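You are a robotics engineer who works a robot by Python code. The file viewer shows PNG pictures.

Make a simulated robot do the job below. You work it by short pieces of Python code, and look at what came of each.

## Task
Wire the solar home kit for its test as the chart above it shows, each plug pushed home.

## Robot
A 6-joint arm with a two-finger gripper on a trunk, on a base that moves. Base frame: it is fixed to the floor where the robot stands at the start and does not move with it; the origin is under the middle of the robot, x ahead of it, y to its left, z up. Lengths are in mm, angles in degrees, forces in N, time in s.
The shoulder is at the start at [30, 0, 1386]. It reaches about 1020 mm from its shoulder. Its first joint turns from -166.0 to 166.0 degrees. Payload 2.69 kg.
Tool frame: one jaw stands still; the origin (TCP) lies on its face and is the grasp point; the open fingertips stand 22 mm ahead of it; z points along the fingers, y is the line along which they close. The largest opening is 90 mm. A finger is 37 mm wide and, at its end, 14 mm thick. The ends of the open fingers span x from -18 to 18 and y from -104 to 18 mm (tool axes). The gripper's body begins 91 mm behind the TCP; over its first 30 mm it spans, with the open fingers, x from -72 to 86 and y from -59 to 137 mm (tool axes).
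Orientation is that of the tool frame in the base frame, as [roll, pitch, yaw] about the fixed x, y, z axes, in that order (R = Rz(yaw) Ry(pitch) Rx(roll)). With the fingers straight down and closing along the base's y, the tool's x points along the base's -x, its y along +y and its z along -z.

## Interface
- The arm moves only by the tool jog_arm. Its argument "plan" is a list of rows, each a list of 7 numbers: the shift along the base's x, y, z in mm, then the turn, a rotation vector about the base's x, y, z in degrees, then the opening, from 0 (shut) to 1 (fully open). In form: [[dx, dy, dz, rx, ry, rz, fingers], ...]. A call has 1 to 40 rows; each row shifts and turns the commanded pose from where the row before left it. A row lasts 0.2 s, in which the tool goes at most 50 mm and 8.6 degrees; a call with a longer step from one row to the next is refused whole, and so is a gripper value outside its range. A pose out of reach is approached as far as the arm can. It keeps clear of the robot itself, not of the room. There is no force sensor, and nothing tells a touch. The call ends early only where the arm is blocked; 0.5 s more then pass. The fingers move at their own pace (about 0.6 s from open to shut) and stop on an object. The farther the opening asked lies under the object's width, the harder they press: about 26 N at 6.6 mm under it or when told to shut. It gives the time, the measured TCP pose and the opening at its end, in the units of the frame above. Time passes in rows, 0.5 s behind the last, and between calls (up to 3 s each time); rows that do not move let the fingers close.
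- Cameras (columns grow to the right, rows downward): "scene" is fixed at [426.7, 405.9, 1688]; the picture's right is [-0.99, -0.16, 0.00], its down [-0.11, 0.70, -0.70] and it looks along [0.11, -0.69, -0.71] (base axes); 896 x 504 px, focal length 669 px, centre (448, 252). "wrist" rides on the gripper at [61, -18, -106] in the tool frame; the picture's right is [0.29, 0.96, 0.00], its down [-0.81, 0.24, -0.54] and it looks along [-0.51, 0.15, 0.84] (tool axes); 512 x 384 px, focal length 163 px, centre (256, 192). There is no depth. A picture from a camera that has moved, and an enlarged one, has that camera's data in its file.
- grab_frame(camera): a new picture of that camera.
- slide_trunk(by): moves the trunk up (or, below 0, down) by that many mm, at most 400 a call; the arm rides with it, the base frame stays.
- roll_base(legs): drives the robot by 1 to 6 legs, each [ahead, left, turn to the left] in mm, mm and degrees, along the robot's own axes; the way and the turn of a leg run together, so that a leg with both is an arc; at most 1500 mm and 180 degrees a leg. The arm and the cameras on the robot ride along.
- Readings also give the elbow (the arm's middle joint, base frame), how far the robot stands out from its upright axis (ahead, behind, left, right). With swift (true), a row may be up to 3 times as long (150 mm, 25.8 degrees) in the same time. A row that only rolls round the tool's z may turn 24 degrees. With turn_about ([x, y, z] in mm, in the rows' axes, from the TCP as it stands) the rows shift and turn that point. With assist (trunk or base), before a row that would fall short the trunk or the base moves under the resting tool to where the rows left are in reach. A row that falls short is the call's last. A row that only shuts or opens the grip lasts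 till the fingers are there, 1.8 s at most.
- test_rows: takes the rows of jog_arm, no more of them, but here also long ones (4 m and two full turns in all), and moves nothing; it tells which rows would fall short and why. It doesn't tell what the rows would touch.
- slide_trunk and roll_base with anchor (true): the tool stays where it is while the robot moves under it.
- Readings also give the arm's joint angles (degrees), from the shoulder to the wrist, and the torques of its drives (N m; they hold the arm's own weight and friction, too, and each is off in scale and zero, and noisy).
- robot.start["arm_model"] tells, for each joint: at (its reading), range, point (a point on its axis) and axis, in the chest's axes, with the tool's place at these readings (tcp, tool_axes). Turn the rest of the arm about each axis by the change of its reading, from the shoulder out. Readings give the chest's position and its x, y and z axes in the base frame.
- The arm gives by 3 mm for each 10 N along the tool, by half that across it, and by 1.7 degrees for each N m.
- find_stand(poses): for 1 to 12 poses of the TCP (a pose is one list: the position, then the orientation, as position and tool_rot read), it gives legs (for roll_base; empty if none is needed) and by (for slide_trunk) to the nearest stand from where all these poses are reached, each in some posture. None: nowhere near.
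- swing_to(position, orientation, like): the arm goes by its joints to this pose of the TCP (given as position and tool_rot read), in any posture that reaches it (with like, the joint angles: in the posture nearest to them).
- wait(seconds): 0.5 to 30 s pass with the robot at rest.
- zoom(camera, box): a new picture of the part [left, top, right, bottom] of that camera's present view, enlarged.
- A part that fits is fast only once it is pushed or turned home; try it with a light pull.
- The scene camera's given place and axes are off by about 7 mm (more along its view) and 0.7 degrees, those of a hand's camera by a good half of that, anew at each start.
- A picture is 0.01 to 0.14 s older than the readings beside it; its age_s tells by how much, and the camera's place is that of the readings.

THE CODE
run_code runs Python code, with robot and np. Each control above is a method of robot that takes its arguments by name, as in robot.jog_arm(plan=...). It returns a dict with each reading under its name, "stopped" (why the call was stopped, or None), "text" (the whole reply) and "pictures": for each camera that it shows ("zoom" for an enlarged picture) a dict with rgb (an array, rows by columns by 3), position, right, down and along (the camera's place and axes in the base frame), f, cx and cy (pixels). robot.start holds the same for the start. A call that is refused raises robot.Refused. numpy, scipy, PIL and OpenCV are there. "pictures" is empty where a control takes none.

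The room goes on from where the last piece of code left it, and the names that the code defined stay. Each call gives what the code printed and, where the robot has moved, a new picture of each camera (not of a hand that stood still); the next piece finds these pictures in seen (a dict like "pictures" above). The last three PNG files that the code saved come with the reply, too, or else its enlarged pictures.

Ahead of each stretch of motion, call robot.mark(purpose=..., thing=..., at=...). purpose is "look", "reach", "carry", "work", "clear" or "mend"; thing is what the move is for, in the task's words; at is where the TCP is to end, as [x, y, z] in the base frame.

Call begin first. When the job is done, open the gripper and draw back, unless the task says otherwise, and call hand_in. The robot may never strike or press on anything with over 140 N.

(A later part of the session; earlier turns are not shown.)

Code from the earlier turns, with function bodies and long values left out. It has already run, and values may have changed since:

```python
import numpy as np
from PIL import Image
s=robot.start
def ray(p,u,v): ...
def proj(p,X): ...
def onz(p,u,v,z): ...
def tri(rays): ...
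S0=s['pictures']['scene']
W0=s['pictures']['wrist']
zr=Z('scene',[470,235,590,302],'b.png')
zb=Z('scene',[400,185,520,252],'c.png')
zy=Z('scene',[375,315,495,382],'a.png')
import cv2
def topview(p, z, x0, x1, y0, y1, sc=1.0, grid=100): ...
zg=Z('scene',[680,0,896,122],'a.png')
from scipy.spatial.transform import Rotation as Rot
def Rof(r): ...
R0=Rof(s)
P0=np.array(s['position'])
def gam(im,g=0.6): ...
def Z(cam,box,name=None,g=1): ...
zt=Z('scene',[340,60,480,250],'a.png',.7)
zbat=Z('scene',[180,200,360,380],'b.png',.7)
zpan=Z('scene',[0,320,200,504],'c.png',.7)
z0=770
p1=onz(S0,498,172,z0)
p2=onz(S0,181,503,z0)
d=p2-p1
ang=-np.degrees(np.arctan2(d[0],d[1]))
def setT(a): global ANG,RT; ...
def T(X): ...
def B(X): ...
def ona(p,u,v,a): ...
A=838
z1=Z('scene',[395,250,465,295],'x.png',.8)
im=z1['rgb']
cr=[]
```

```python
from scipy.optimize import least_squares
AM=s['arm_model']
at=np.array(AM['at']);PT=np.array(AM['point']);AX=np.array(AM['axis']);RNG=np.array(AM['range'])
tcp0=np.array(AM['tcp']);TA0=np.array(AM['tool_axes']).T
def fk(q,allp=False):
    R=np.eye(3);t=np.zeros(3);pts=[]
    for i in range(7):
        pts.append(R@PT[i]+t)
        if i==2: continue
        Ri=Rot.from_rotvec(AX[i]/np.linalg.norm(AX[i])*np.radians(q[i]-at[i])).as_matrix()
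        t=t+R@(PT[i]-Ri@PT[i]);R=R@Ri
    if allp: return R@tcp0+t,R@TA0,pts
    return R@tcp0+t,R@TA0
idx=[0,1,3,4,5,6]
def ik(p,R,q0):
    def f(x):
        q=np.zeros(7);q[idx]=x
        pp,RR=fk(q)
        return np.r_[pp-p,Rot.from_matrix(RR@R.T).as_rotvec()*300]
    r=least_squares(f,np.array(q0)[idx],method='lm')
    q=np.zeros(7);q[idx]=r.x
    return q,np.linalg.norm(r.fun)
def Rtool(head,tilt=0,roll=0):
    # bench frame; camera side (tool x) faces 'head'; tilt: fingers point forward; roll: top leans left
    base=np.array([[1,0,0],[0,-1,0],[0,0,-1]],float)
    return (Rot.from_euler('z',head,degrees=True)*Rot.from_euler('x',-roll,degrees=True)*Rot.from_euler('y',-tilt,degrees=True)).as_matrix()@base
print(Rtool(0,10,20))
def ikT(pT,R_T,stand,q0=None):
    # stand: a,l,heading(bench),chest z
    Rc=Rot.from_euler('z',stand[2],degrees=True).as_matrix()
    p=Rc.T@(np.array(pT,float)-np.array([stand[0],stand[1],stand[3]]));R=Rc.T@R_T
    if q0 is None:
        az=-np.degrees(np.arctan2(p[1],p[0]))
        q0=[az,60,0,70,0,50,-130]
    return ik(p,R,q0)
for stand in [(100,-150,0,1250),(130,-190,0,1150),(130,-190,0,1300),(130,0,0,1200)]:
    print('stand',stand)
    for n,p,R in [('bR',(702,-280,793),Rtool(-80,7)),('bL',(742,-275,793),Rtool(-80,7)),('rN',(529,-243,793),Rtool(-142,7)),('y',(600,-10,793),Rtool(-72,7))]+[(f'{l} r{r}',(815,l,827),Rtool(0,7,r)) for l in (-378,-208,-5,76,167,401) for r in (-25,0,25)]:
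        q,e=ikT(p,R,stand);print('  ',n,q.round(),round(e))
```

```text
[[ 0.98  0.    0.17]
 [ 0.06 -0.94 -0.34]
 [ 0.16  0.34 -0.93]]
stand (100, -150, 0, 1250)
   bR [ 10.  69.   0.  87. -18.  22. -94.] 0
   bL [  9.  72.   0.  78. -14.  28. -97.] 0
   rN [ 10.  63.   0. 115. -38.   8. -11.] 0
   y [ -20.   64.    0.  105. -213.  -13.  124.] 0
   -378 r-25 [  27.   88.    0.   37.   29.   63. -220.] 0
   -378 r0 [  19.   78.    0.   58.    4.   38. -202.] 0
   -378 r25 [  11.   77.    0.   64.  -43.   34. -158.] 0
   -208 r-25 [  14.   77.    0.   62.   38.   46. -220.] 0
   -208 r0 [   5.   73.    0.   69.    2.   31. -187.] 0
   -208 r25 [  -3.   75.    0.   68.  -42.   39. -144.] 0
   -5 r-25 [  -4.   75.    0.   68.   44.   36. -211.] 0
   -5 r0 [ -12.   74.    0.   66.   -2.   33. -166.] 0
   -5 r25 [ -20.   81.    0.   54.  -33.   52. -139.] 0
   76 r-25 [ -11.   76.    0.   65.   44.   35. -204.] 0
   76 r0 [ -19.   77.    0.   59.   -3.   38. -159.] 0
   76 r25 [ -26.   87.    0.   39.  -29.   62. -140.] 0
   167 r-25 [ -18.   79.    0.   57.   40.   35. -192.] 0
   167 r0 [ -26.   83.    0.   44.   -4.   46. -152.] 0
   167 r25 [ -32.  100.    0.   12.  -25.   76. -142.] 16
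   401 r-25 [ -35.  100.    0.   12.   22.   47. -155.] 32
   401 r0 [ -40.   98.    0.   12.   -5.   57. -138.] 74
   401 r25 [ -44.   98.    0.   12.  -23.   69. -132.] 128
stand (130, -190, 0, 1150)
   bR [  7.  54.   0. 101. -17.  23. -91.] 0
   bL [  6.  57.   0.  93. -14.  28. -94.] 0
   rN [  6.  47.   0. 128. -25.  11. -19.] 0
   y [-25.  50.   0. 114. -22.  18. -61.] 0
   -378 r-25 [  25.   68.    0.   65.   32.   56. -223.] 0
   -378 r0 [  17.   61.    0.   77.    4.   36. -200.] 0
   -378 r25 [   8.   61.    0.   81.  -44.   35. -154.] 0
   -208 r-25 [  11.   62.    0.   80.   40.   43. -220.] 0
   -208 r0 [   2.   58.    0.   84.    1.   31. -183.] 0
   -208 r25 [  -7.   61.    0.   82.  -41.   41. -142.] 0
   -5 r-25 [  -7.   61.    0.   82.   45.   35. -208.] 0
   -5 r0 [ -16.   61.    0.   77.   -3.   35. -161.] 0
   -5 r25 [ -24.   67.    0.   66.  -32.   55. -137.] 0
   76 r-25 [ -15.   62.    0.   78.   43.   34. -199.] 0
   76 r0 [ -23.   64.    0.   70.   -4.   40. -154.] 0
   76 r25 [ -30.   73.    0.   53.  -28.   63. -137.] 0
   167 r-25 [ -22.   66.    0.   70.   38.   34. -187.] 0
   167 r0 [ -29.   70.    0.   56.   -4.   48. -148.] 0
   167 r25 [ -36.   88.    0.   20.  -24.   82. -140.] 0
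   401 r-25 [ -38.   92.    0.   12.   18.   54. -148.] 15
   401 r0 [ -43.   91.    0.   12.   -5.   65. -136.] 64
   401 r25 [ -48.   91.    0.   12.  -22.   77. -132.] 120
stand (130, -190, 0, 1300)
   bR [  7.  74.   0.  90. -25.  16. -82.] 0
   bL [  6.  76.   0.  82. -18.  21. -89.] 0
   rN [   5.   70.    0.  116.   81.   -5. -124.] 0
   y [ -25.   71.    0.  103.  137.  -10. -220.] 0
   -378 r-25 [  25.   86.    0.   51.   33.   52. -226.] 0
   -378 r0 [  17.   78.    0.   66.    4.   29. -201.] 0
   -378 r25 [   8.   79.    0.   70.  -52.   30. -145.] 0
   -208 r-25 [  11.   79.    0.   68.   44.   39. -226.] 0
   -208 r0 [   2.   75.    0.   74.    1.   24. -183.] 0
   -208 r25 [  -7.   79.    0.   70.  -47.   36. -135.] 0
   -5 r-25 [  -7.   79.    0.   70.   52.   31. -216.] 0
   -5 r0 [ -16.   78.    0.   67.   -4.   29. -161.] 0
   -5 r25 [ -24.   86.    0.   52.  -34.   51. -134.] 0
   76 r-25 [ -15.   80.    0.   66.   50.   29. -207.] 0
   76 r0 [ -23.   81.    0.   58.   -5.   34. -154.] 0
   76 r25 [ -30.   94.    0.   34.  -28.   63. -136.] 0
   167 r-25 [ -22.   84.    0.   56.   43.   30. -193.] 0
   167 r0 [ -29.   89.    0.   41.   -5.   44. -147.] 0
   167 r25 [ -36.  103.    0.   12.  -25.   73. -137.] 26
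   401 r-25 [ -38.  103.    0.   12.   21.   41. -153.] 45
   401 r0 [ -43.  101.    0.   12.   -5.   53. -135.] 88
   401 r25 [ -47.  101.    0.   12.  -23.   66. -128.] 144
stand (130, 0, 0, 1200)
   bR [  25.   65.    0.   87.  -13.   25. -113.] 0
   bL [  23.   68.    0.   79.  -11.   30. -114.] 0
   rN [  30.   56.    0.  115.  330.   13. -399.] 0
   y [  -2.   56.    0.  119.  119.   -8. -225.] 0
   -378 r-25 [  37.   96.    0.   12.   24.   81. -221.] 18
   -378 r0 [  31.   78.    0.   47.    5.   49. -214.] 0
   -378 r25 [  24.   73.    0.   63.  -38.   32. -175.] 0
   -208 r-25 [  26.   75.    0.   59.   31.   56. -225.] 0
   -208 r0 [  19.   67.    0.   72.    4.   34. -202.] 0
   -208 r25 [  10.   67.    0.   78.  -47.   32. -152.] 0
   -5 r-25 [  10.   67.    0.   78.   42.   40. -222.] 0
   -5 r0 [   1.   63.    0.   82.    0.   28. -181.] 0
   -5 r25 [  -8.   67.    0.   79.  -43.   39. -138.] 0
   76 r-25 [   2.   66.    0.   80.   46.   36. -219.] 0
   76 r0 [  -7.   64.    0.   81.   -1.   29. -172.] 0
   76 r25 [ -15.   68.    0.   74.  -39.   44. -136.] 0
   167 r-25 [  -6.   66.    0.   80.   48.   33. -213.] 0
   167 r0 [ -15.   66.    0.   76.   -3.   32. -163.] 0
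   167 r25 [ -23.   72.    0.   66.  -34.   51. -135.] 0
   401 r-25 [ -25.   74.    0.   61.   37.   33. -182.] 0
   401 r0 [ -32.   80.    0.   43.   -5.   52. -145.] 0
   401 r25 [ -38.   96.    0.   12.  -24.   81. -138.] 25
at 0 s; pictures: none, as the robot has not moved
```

```python
from scipy.spatial.transform import Slerp
def rows_to(p0,R0,g0,p1,R1,g1,vmax=45,wmax=7.5,nmin=2,ease=True):
    p0=np.array(p0,float);p1=np.array(p1,float)
    rv=Rot.from_matrix(R1@R0.T).as_rotvec(degrees=True)
    k=1.5 if ease else 1
    n=max(nmin,int(np.ceil(k*max(np.linalg.norm(p1-p0)/vmax,np.linalg.norm(rv)/wmax))))
    t=np.linspace(0,1,n+1); u=t*t*(3-2*t) if ease else t
    return [[*((p1-p0)*(u[i+1]-u[i])),*(rv*(u[i+1]-u[i])),g0+(g1-g0)*u[i+1]] for i in range(n)]
def fl(rows): return [[float(x) for x in r] for r in rows]
for stand in [(140,-40,0,1186),(140,-60,0,1150),(140,-60,0,1100)]:
    print('stand',stand)
    for n,p,R in [('bR',(702,-280,793),Rtool(-80,7)),('bL',(742,-275,793),Rtool(-80,7)),('rN',(529,-243,793),Rtool(-142,7)),('rNup',(529,-243,900),Rtool(-142,7)),('y',(600,-10,793),Rtool(-72,7)),('yup',(600,-10,900),Rtool(-72,7))]+[(f'{l} r{r}',(a,l,827),Rtool(0,7,r)) for l,r in ((-378,30),(-208,30),(-5,15),(76,10),(167,0),(401,0)) for a in (740,815)]:
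        q,e=ikT(p,R,stand);print('  ',n,q.round(),round(e))
Rh=Rtool(-80,7)
plan=rows_to(P0,R0,1,[560,-235,1130],Rh,0.28)
print(len(plan),robot.test_rows(plan=fl(plan))['text'])
```

```text
stand (140, -40, 0, 1186)
   bR [  22.   61.    0.   94.  -15.   23. -108.] 0
   bL [  20.   64.    0.   86.  -13.   28. -109.] 0
   rN [  26.   53.    0.  121.  145.  -11. -210.] 0
   rNup [ 26.  38.   0. 125. -18.  21. -48.] 0
   y [ -7.  53.   0. 121. -56.   8. -45.] 0
   yup [ -7.  38.   0. 125. -24.  17. -78.] 0
   -378 r30 [  22.   62.    0.   90.  -72.   26. -139.] 0
   -378 r30 [  20.   69.    0.   73.  -53.   32. -157.] 0
   -208 r30 [   6.   59.    0.   99.  -71.   31. -122.] 0
   -208 r30 [   5.   65.    0.   83.  -56.   36. -140.] 0
   -5 r15 [ -10.   56.    0.   99.  -40.   25. -135.] 0
   -5 r15 [  -9.   62.    0.   83.  -29.   33. -148.] 0
   76 r10 [ -16.   57.    0.   97.  -28.   25. -140.] 0
   76 r10 [ -14.   63.    0.   80.  -20.   34. -150.] 0
   167 r0 [ -21.   57.    0.   94.   -6.   23. -154.] 0
   167 r0 [ -18.   64.    0.   77.   -4.   33. -159.] 0
   401 r0 [ -39.   70.    0.   63.   -6.   42. -137.] 0
   401 r0 [ -35.   82.    0.   36.   -5.   57. -142.] 0
stand (140, -60, 0, 1150)
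   bR [  20.   56.    0.   97.  -15.   24. -107.] 0
   bL [  18.   59.    0.   89.  -12.   29. -108.] 0
   rN [  24.   48.    0.  124.  152.  -13. -214.] 0
   rNup [ 24.  32.   0. 127. -15.  25. -48.] 0
   y [ -10.   48.    0.  122.  321.   11. -420.] 0
   yup [-10.  33.   0. 125. -19.  22. -81.] 0
   -378 r30 [  21.   57.    0.   94.  -68.   27. -141.] 0
   -378 r30 [  18.   64.    0.   77.  -52.   33. -157.] 0
   -208 r30 [   3.   54.    0.  101.  -66.   32. -126.] 0
   -208 r30 [   3.   60.    0.   85.  -53.   38. -141.] 0
   -5 r15 [ -12.   52.    0.  100.  -35.   28. -138.] 0
   -5 r15 [ -10.   59.    0.   84.  -27.   36. -149.] 0
   76 r10 [ -18.   53.    0.   97.  -25.   29. -141.] 0
   76 r10 [ -16.   60.    0.   80.  -19.   37. -150.] 0
   167 r0 [ -22.   54.    0.   93.   -6.   26. -153.] 0
   167 r0 [ -20.   61.    0.   76.   -4.   36. -157.] 0
   401 r0 [ -40.   68.    0.   60.   -6.   46. -136.] 0
   401 r0 [ -37.   82.    0.   30.   -5.   62. -141.] 0
stand (140, -60, 0, 1100)
   bR [  20.   50.    0.   99.  -13.   28. -109.] 0
   bL [  18.   53.    0.   91.  -11.   33. -109.] 0
   rN [ 24.  40.   0. 126. -20.  18. -42.] 0
   rNup [ 24.  26.   0. 127. -12.  31. -52.] 0
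   y [-10.  41.   0. 124. -27.  15. -72.] 0
   yup [-10.  26.   0. 125. -14.  28. -85.] 0
   -378 r30 [  21.   51.    0.   96.  -61.   29. -148.] 0
   -378 r30 [  18.   59.    0.   79.  -48.   35. -162.] 0
   -208 r30 [   3.   48.    0.  103.  -60.   34. -133.] 0
   -208 r30 [   3.   55.    0.   87.  -49.   40. -146.] 0
   -5 r15 [ -12.   47.    0.  101.  -31.   32. -143.] 0
   -5 r15 [ -10.   54.    0.   85.  -25.   40. -151.] 0
   76 r10 [ -18.   47.    0.   98.  -22.   33. -145.] 0
   76 r10 [ -16.   55.    0.   82.  -17.   41. -152.] 0
   167 r0 [ -22.   49.    0.   95.   -5.   30. -153.] 0
   167 r0 [ -20.   56.    0.   78.   -3.   40. -158.] 0
   401 r0 [ -40.   63.    0.   62.   -6.   50. -136.] 0
   401 r0 [ -37.   77.    0.   34.   -4.   64. -142.] 0
21 every row is in reach
at 0 s; pictures: scene, wrist
```

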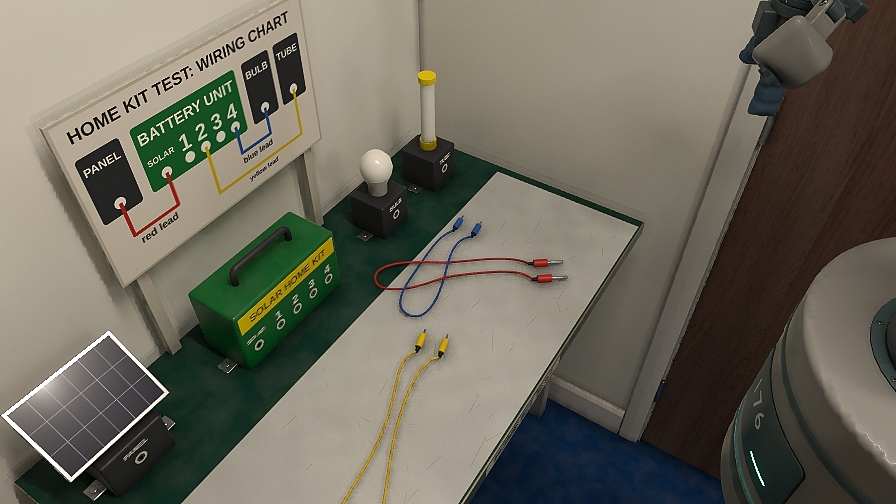

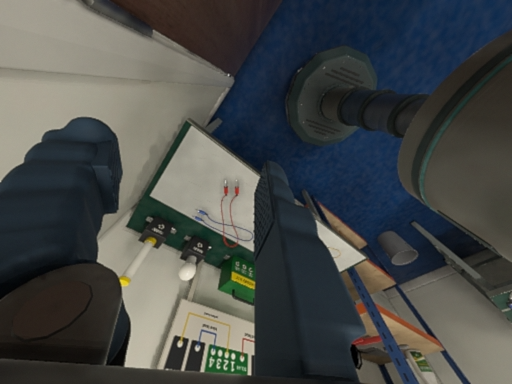

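```python
SOCK={'tube':(838,-378.1,809.9),'bulb':(838,-207.6,809.5),'4':(838,-5.3,809.6),'3':(838,35.6,809.5),'2':(838,75.7,809.4),'1':(838,115.9,809.1),'sol':(838,166.8,809.1),'pan':(838,401.2,808.2)}
def Zat(cam,p,X,mag=6,name=None,g=1):
    u,v=proj(p,X);W,H=(896,504) if cam=='scene' else (512,384)
    w,h=W/mag/2,H/mag/2
    u=np.clip(u,w,W-w);v=np.clip(v,h,H-h)
    return Z(cam,[u-w,v-h,u+w,v+h],name,g)
S_sock={k:Zat('scene',S0,B(v)) for k,v in SOCK.items()}
LOG=[]
CP=P0.copy();CR=R0.copy();CG=1.0
def show(r):
    global last
    last=r
    print('t',r['time_s'],'stop',r['stopped'],'posT',T(r['position']),'rot',r['tool_rot'],'gap',r['finger_gap'],'q',r['joint angles'],'tau',r['joint torques'])
    print('   meas-cmd (bench)',T(np.array(r['position'])-CP),'rot',T(Rot.from_matrix(Rof(r)@CR.T).as_rotvec(degrees=True)))
def run(plan,**kw):
    global CP,CR,CG
    r=robot.jog_arm(plan=fl(plan),**kw)
    for row in plan:
        CP=CP+np.array(row[:3]);CR=Rot.from_rotvec(row[3:6],degrees=True).as_matrix()@CR;CG=row[6]
    LOG.append(r);show(r)
    if r['stopped']: print(r['text'])
    return r
robot.mark(purpose='reach',thing='blue lead plug',at=[float(x) for x in B((702,-280,793))])
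plan=rows_to(P0,R0,1,[560,-235,1200],Rh,0.28)
r=run(plan)
print(r['text'])
P1s=r['pictures']
zg_a=Zat('scene',S0,CP+CR@np.array([0,20,-80]),2.2,'a.png',.8)
zf_a=Z('wrist',[170,110,340,240],'b.png',.7)
```

```text
t 5.8 stop None posT [ 606.6   15.3 1200.6] rot [-179.6, -7.1, -79.9] gap 25.9 q [21.4, 36.6, 0.0, 100.6, -9.2, 38.9, -114.6] tau [1.34, -23.96, -0.1, -8.89, -0.21, -0.11, -0.15]
   meas-cmd (bench) [-0.57  2.26  0.6 ] rot [ 0.14 -0.38  0.15]
time_s: 5.8
position: [560.4, -232.7, 1200.6]
tool_rot: [-179.6, -7.1, -79.9]
finger_gap: 25.9
joint angles: [21.4, 36.6, 0.0, 100.6, -9.2, 38.9, -114.6]
joint torques: [1.34, -23.96, -0.1, -8.89, -0.21, -0.11, -0.15]
elbow: [286.0, -97.6, 1687.1]
joints allow a turn about the tool's z of: [280.0, -50.0]
trunk travel left (down, up): [-455.0, 85.0]
robot x, y, heading: [0.7, -0.1, 0.3]
stands out: [620.0, 270.0, 270.0, 301.0]
chest position: [5.0, -1.8, 1385.7]
chest axes: [[1.0, 0.0, -0.003], [0.0, 1.0, 0.001], [0.003, -0.001, 1.0]]
at 6 s; pictures: scene, wrist, a.png, b.png
```

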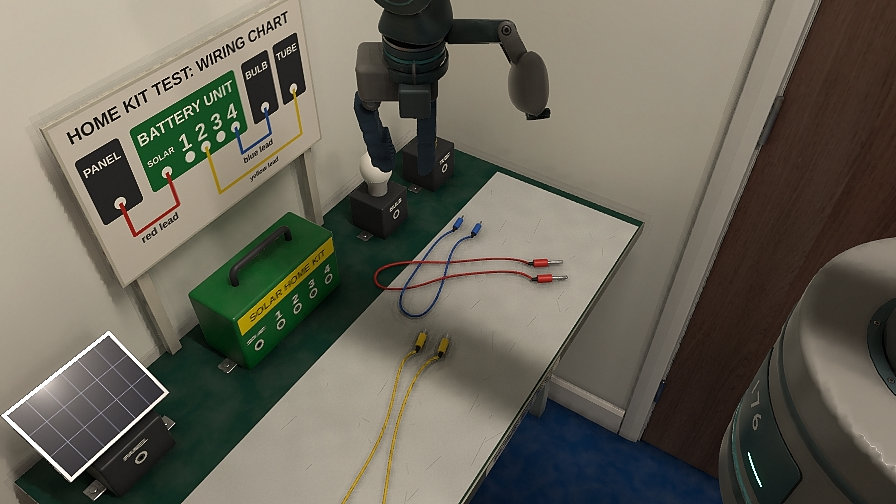

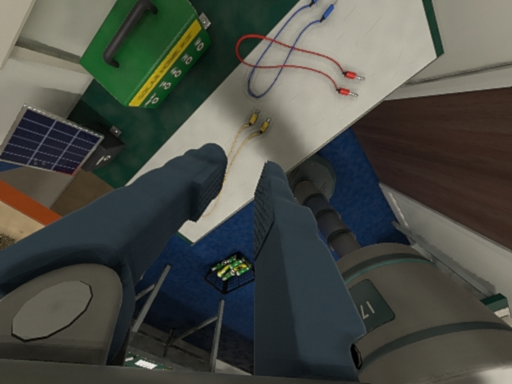

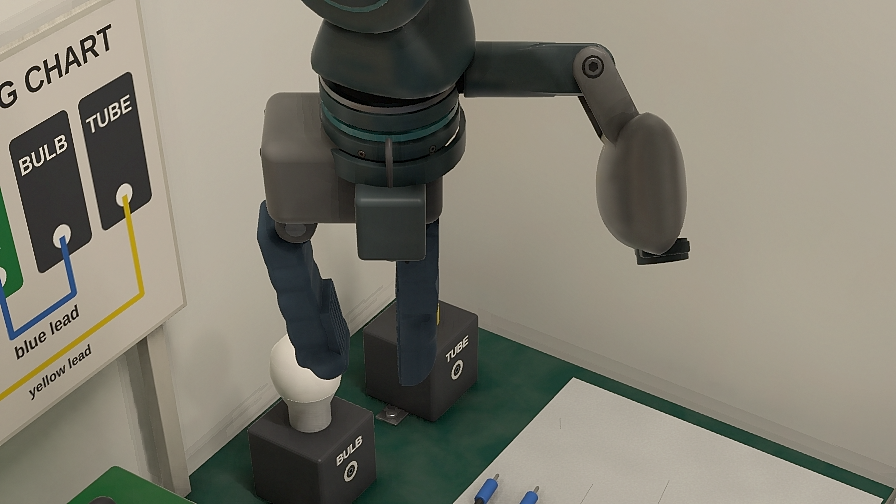

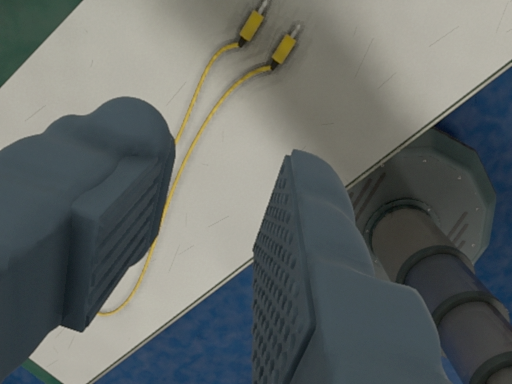

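```python
def pose(r): return np.array(r['position']),Rof(r)
def draw(z,pts,g=.6,scale=1,col=(255,0,0),im=None):
    if im is None:
        im=gam(z['rgb'],g)
        if scale!=1: im=cv2.resize(im,None,fx=scale,fy=scale,interpolation=cv2.INTER_CUBIC)
        im=im.copy()
    for X in pts:
        u,v=proj(z,X)*scale-.5
        if abs(u)<5000 and abs(v)<5000: cv2.circle(im,(int(round(u*16)),int(round(v*16))),2*16,col,-1,cv2.LINE_AA,4)
    return im
p,R=pose(r); r1=r
W1=r['pictures']['wrist'];S1=r['pictures']['scene']
zA=Zat('scene',S0,p+R@np.array([0,-10,-5]),6)
tp=[(x,y,z) for x in (-18,18) for y in (0,-26) for z in (22,0)]
Image.fromarray(draw(zA,[p+R@np.array(t) for t in tp],.5)).save('a.png')
zB=Zat('wrist',W1,p+R@np.array([0,-14,5]),4)
Image.fromarray(draw(zB,[p+R@np.array(t) for t in tp],.6,2)).save('b.png')
print(proj(zg,P0+R0@np.array([86,-18,-106])),proj(zg,P0+R0@np.array([61,-18,-106])))
def tiles(cam,p,mag=3):
    W,H=(896,504) if cam=='scene' else (512,384)
    out=np.zeros((H*mag,W*mag,3),'u1')
    for i in range(mag):
        for j in range(mag):
            z=Z(cam,[W*j/mag,H*i/mag,W*(j+1)/mag,H*(i+1)/mag])
            out[i*H:(i+1)*H,j*W:(j+1)*W]=z['rgb']
    q=dict(z);q['rgb']=out;q['cx']=z['cx']+(mag-1)*W;q['cy']=z['cy']+(mag-1)*H
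    return q
W1b=tiles('wrist',W1,4)
print(W1b['f'],W1b['cx'],W1b['cy'])
Image.fromarray(W1b['rgb'][:1000,:1800]).save('c.png')
```

```text
Traceback (most recent call last):
  File "code13", line 13, in <module>
    W1=r['pictures']['wrist'];S1=r['pictures']['scene']
       ~~~~~~~~~~~~~^^^^^^^^^
KeyError: 'wrist'
at 6 s; pictures: none, as the robot has not moved
```

```python
W1=robot.grab_frame(camera='wrist')['pictures']['wrist']
print({a:b for a,b in W1.items() if a!='rgb'})
print('mount',R.T@(W1['position']-p),R.T@W1['right'],R.T@W1['down'],R.T@W1['along'])
zA=Zat('scene',S0,p+R@np.array([0,-10,-5]),6)
tp=[(x,y,z) for x in (-18,18) for y in (0,-26) for z in (22,0)]
Image.fromarray(draw(zA,[p+R@np.array(t) for t in tp],.5)).save('a.png')
zB=Zat('wrist',W1,p+R@np.array([0,-14,5]),4)
Image.fromarray(draw(zB,[p+R@np.array(t) for t in tp],.6,2)).save('b.png')
print(proj(zg,P0+R0@np.array([86,-18,-106])),proj(zg,P0+R0@np.array([61,-18,-106])))
def tiles(cam,mag=4):
    W,H=(896,504) if cam=='scene' else (512,384)
    out=np.zeros((H*mag,W*mag,3),'u1')
    for i in range(mag):
        for j in range(mag):
            z=Z(cam,[W*j/mag,H*i/mag,W*(j+1)/mag,H*(i+1)/mag])
            out[i*H:(i+1)*H,j*W:(j+1)*W]=z['rgb']
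    q=dict(z);q['rgb']=out;q['cx']=z['cx']+(mag-1)*W;q['cy']=z['cy']+(mag-1)*H
    return q
import time;t0=time.time()
W1b=tiles('wrist',4)
print(W1b['f'], W1b['cx'], W1b['cy'], time.time()-t0)
Image.fromarray(W1b['rgb'][:1000,:1800]).save('c.png')
```

```text
{'position': array([ 587.2, -277.8, 1313.4]), 'right': array([-0.89, -0.45,  0.03]), 'down': array([-0.4 ,  0.81,  0.43]), 'along': array([-0.22,  0.37, -0.9 ]), 'f': 162.7, 'cx': 256.0, 'cy': 192.0, 'age_s': 0.087}
mount [  62.67  -19.21 -105.73] [0.29 0.96 0.  ] [-0.81  0.25 -0.54] [-0.51  0.16  0.84]
[760.93  71.98] [674.4   65.95]
650.9 1024.0 768.0 9.035671472549438
at 6 s; pictures: a.png, b.png, c.png
```

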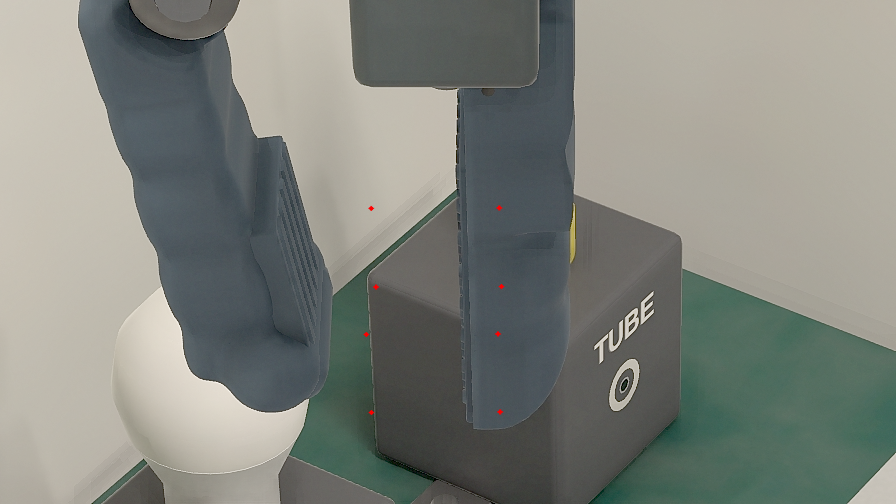

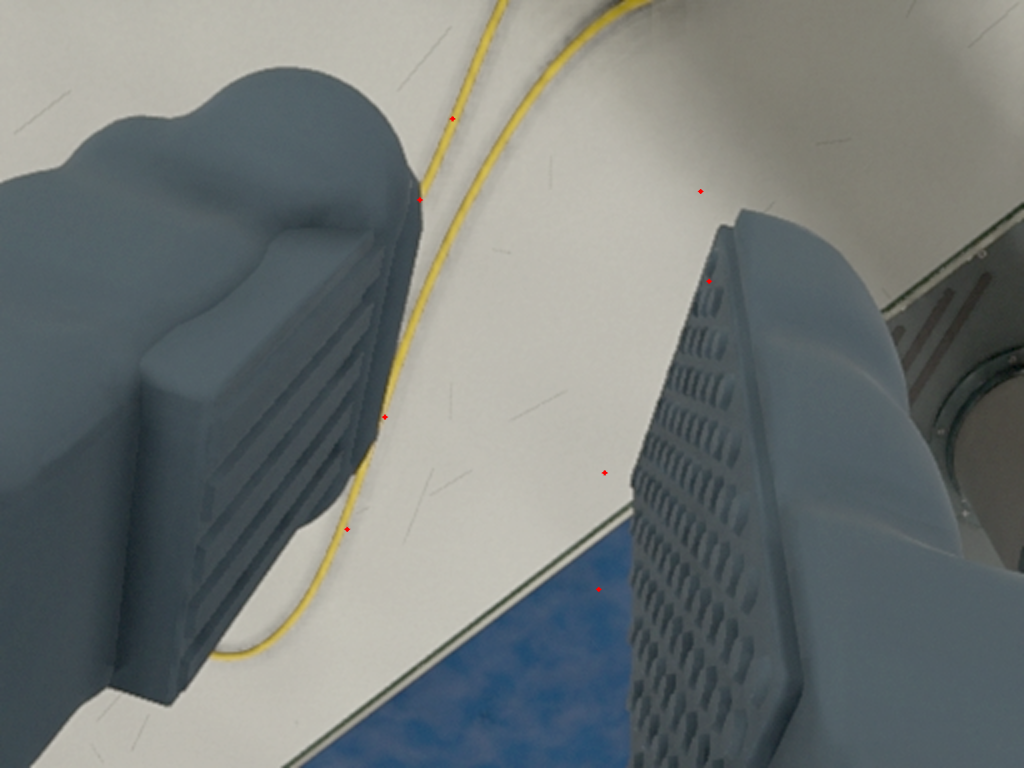

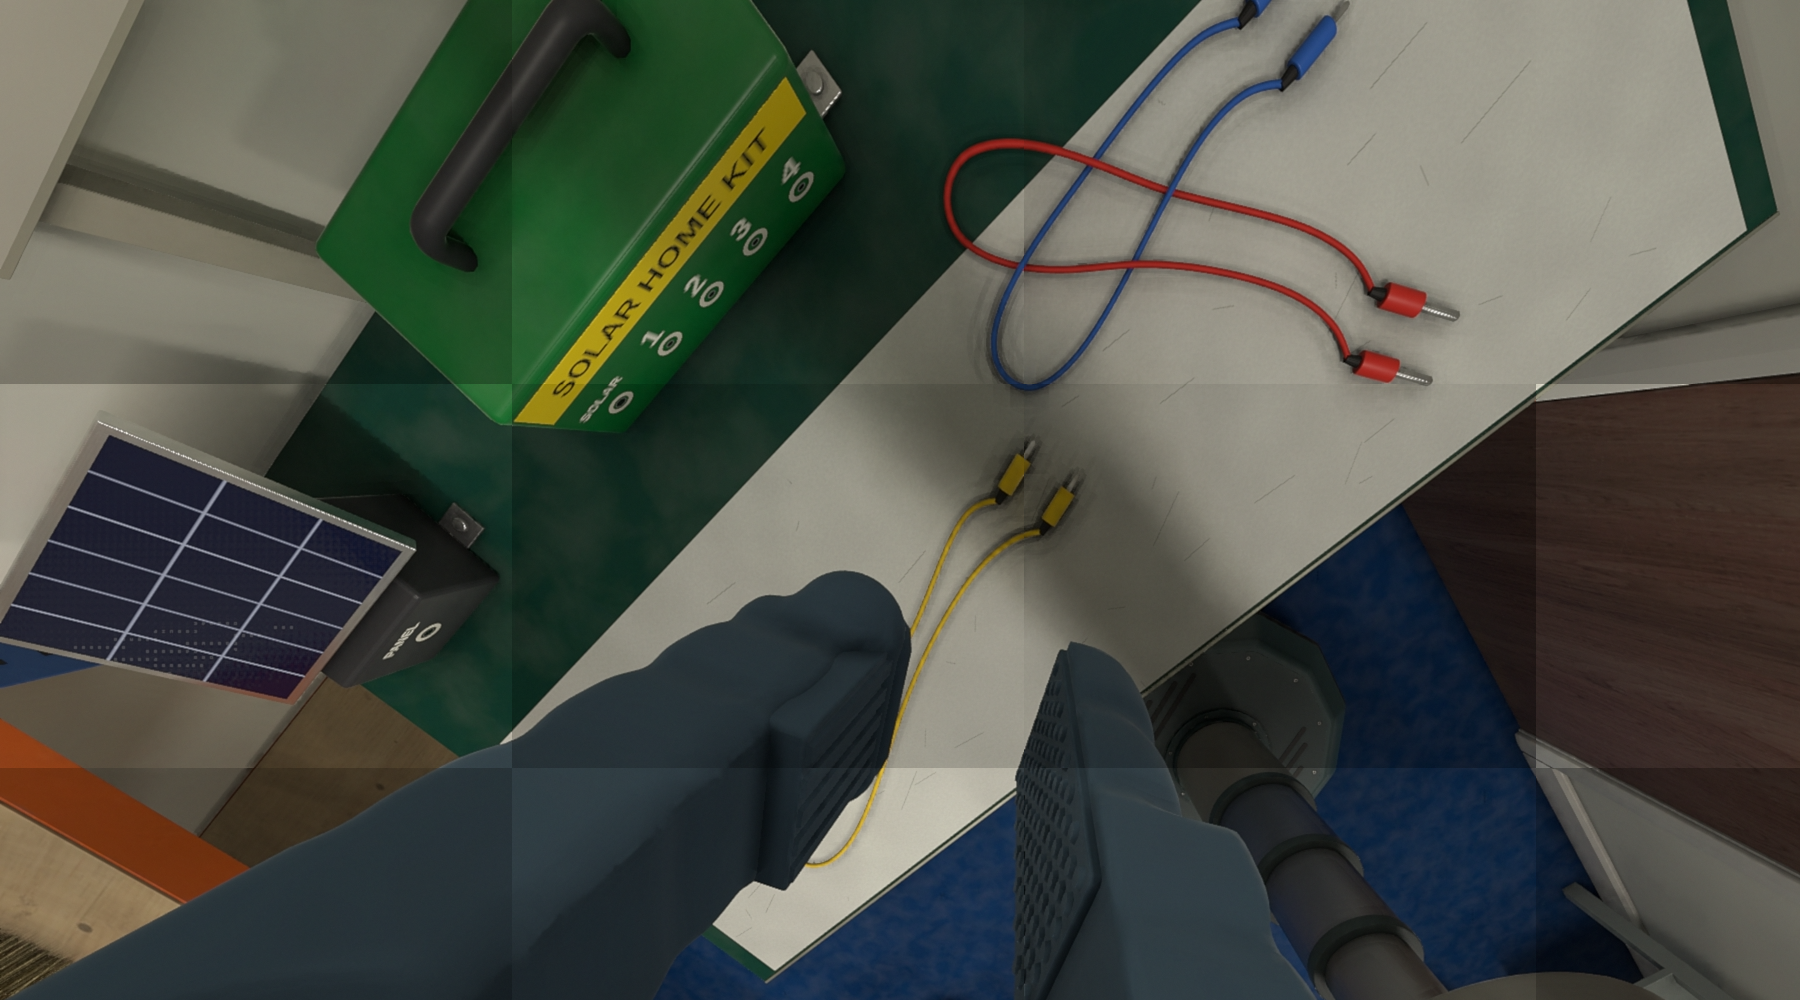

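```python
print('mount0',R0.T@(W0['position']-P0))
zC=Zat('scene',S0,p+R@np.array([0,-25,-50]),5)
Image.fromarray(draw(zC,[],.45,1.5)).save('a.png')
zD=Zat('scene',S0,p+R@np.array([0,-35,0]),6)
im=gam(zD['rgb'],.45)[80:460,200:620]
lab=cv2.resize(im,None,fx=2.5,fy=2.5,interpolation=cv2.INTER_CUBIC).astype(float)
lab=np.clip((lab-60)*2.2,0,255).astype('u1')
Image.fromarray(lab).save('b.png')
zE=Z('wrist',[165,135,255,230])
lab=cv2.resize(gam(zE['rgb'],.6),None,fx=2.5,fy=2.5,interpolation=cv2.INTER_CUBIC).astype(float)
Image.fromarray(np.clip((lab-50)*2.2,0,255).astype('u1')).save('c.png')
```

```text
mount0 [  59.29  -17.74 -106.69]
at 6 s; pictures: a.png, b.png, c.png
```

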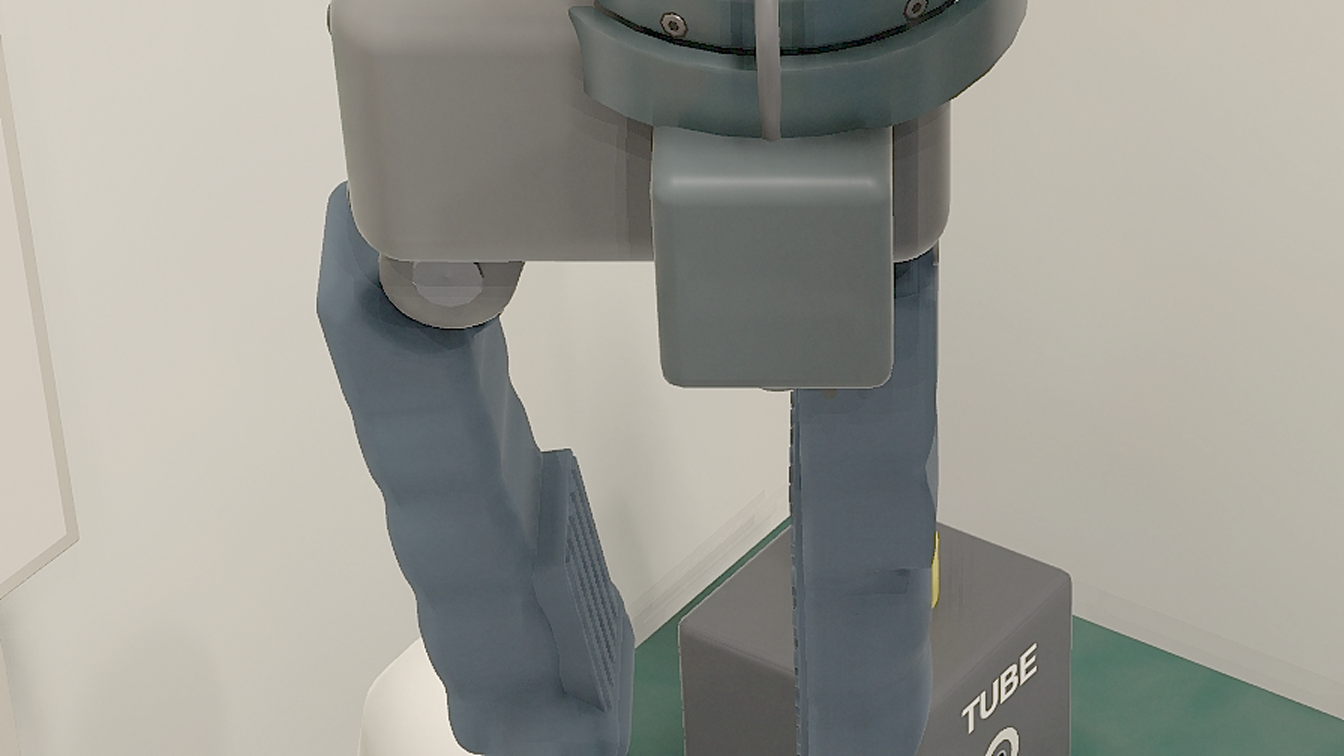

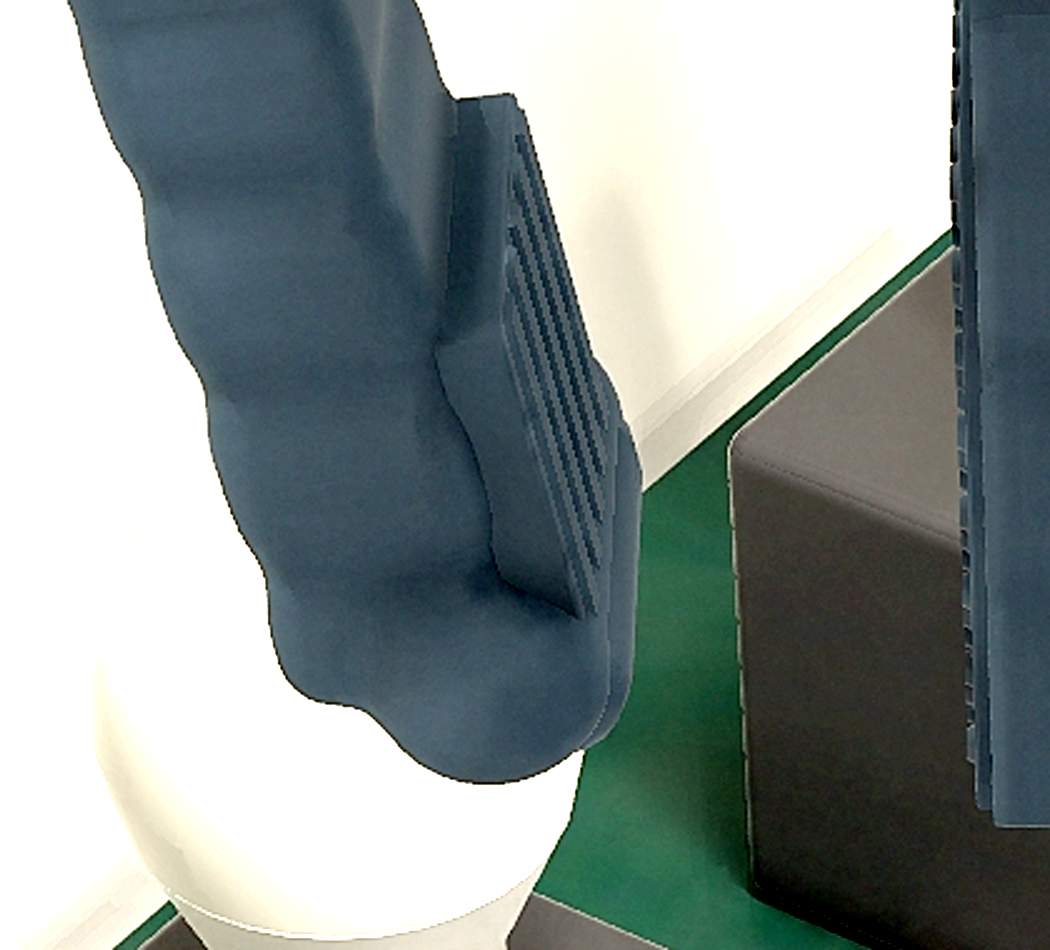

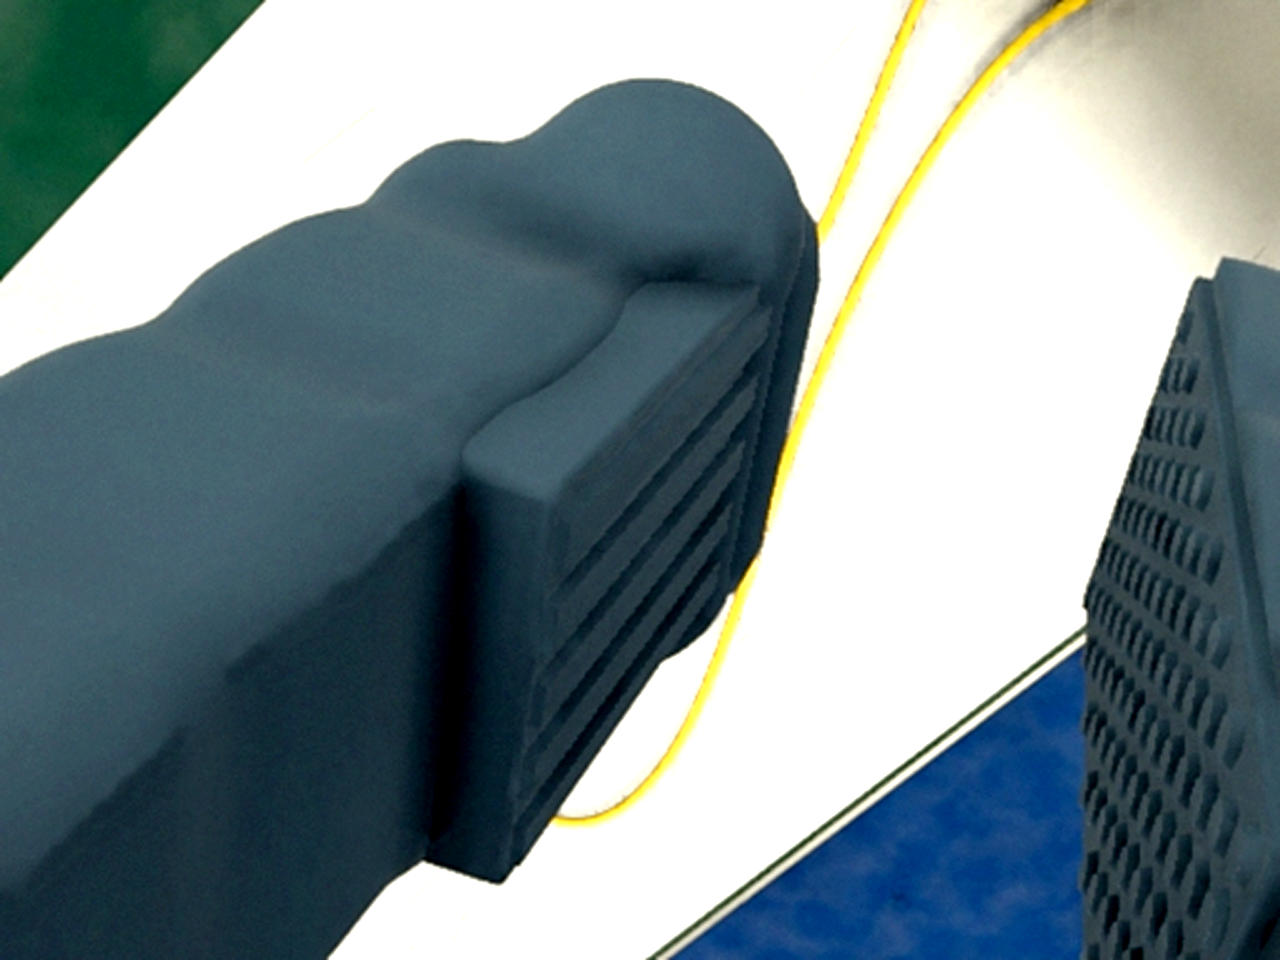

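```python
CH=np.array(s['chest axes']).T
Rt0=CH@TA0
Rt0=Rot.from_matrix(Rt0).as_matrix()
def camR(pc): 
    M=np.array([pc['right'],pc['down'],pc['along']]).T
    return Rot.from_matrix(M).as_matrix()
MR=Rt0.T@camR(W0); print(np.round(MR.T,4).tolist())
Mt=np.array([61.,-18,-106])
def toolpose(pc):
    R=camR(pc)@MR.T
    return np.array(pc['position'])-R@Mt,R
print(toolpose(W0)[0],toolpose(W1)[0],Rot.from_matrix(toolpose(W1)[1]).as_euler('xyz',degrees=True))
G1={'zA':zA,'zB':zB,'zC':zC,'zD':zD,'zE':zE,'W':W1}
robot.mark(purpose='reach',thing='blue lead plug',at=[float(x) for x in B((702,-280,793))])
r=robot.roll_base(legs=[[128,-73.5,-24.2]])
print(r['text'])
print(T(r['position']),T([*r['robot x, y, heading'][:2],0]))
```

```text
[[0.287, 0.9579, -0.0028], [-0.8091, 0.2409, -0.5361], [-0.5129, 0.1561, 0.8442]]
[ 127.52 -449.95 1188.39] [ 561.92 -234.07 1200.58] [-179.48   -7.03  -79.68]
time_s: 7.5
position: [522.2, -538.0, 1203.3]
tool_rot: [-179.6, -7.0, -104.2]
finger_gap: 25.9
joint angles: [21.4, 36.4, 0.0, 100.7, -8.9, 39.1, -114.8]
joint torques: [2.11, -23.39, -0.22, -8.78, -0.28, -0.19, -0.1]
elbow: [326.7, -305.9, 1689.0]
trunk travel left (down, up): [-455.0, 85.0]
robot x, y, heading: [112.3, -100.6, -24.5]
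stands out: [618.0, 270.0, 270.0, 299.0]
chest position: [110.6, -98.1, 1385.4]
chest axes: [[0.9108, -0.4128, -0.0023], [0.4128, 0.9108, 0.0003], [0.002, -0.0012, 1.0]]
[ 695.85 -279.15 1203.3 ] [143.5  -46.24   0.  ]
at 8 s; pictures: scene, wrist
```

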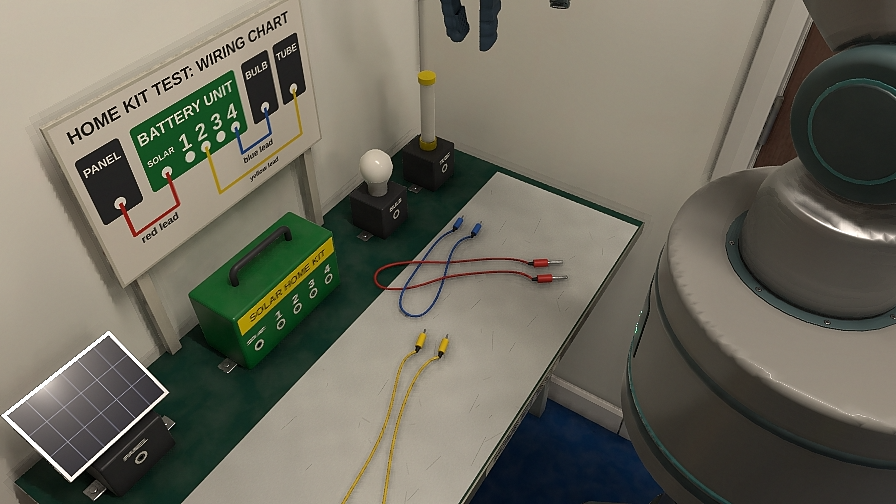

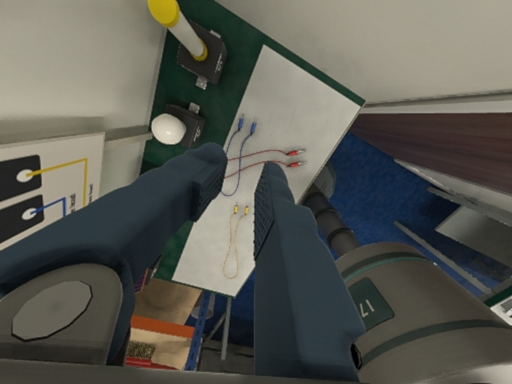

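```python
W2=seen['wrist'];W2b=tiles('wrist',4)
print(T(toolpose(W2)[0]))
zS2=Z('scene',[420,0,520,56])
r=robot.slide_trunk(by=-285)
print(r['text'])
W3=robot.grab_frame(camera='wrist')['pictures']['wrist']
print(T(toolpose(W3)[0]))
W3b=tiles('wrist',4)
p,R=toolpose(W3)
zS3=Zat('scene',S0,p+R@np.array([0,-10,-20]),6,'a.png',.6)
zS3b=Zat('scene',S0,p+R@np.array([0,20,-100]),2.5,'b.png',.8)
Image.fromarray(gam(W3b['rgb'][:1000,300:1700],.8)).save('c.png')
```

```text
[ 696.9  -279.48 1203.54]
time_s: 11.5
position: [522.0, -540.5, 917.3]
tool_rot: [-179.8, -6.8, -104.2]
finger_gap: 25.9
joint angles: [21.4, 36.9, 0.0, 100.3, -9.0, 39.1, -114.8]
joint torques: [1.77, -23.9, -0.56, -8.52, -0.2, -0.27, -0.06]
elbow: [328.1, -309.2, 1404.3]
trunk travel left (down, up): [-170.0, 370.0]
robot x, y, heading: [112.2, -100.4, -24.4]
stands out: [620.0, 270.0, 270.0, 301.0]
chest position: [110.1, -99.6, 1103.3]
chest axes: [[0.9111, -0.4122, -0.0032], [0.4122, 0.9111, 0.0011], [0.0024, -0.0023, 1.0]]
[ 698.7  -280.92  916.23]
at 12 s; pictures: scene, wrist, a.png, b.png, c.png
```

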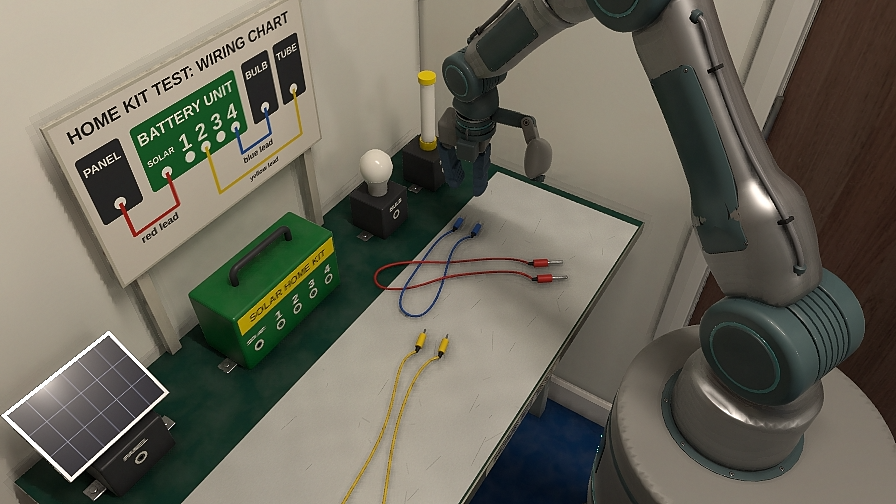

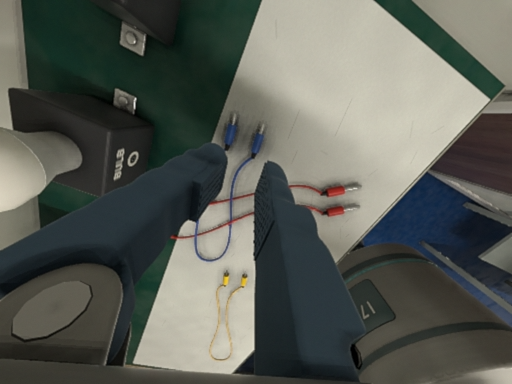

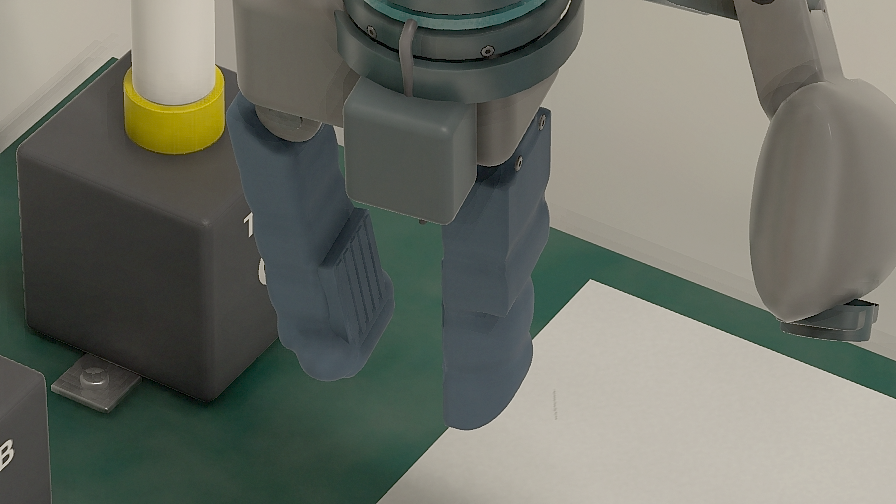

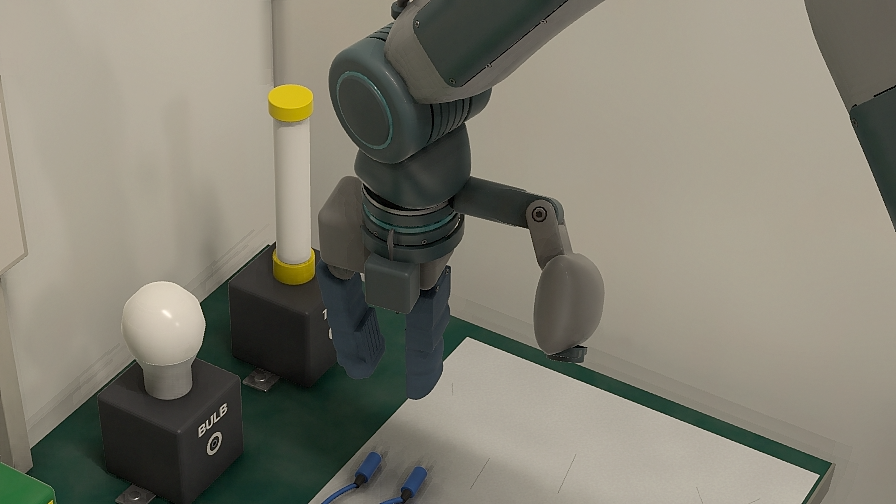

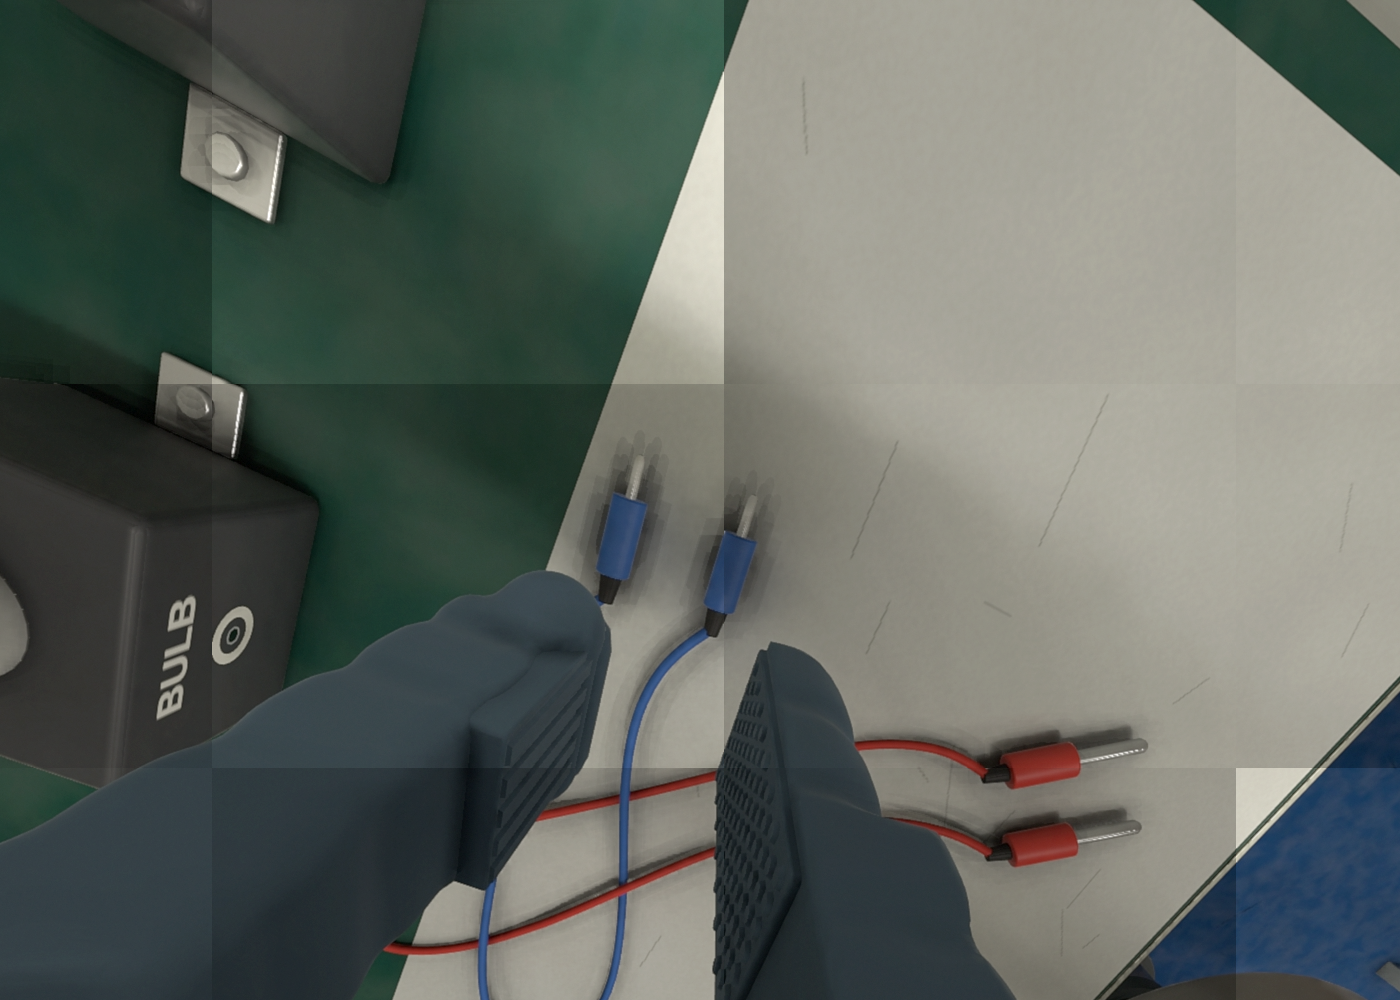

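```python
S3b=tiles('scene',4)
# camera model with corrections
CAL={'w':np.zeros(6),'s':np.zeros(6)}
def corr(pc,c=None):
    kind='s' if abs(pc['position'][2]-1688)<.01 else 'w'
    if c is None: c=CAL[kind]
    Rc=camR(pc); R2=Rc@Rot.from_rotvec(c[3:],degrees=True).as_matrix()
    q=dict(pc);q['position']=np.array(pc['position'])+Rc@c[:3];q['right'],q['down'],q['along']=R2.T
    return q
def warp(pc,O,U,V,nu,nv,sc):
    # O centre (base), U right, V down (base unit vectors)
    us=(np.arange(nu)+.5-nu/2)/sc;vs=(np.arange(nv)+.5-nv/2)/sc
    D=O-np.array(pc['position'])+us[None,:,None]*U+vs[:,None,None]*V
    zz=D@np.array(pc['along'])
    u=pc['cx']+pc['f']*(D@np.array(pc['right']))/zz; v=pc['cy']+pc['f']*(D@np.array(pc['down']))/zz
    u[zz<1]=-10
    return cv2.remap(pc['rgb'],(u-.5).astype('f4'),(v-.5).astype('f4'),cv2.INTER_CUBIC)
EA,EL,EZ=B([1,0,0]),B([0,1,0]),np.array([0,0,1.])
def top(pc,c,nu,nv,sc): return warp(pc,B(c),-EL,-EA,nu,nv,sc)
def face(pc,c,nu,nv,sc): return warp(pc,B(c),-EL,-EZ,nu,nv,sc)
def hp(im,s1=1.2,s2=6):
    g=np.log(im.astype('f4').mean(2)+5)
    return cv2.GaussianBlur(g,(0,0),s1)-cv2.GaussianBlur(g,(0,0),s2)
ims=[]
for pc in (S3b,W1b,W2b,W3b):
    h=hp(top(corr(pc),(600,-130,770),1500,700,2))
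    ims.append(np.clip(128+h*2500,0,255).astype('u1'))
Image.fromarray(np.vstack(ims[:2])).save('a.png');Image.fromarray(np.vstack(ims[2:])).save('b.png')
```

```text
at 12 s; pictures: a.png, b.png
```

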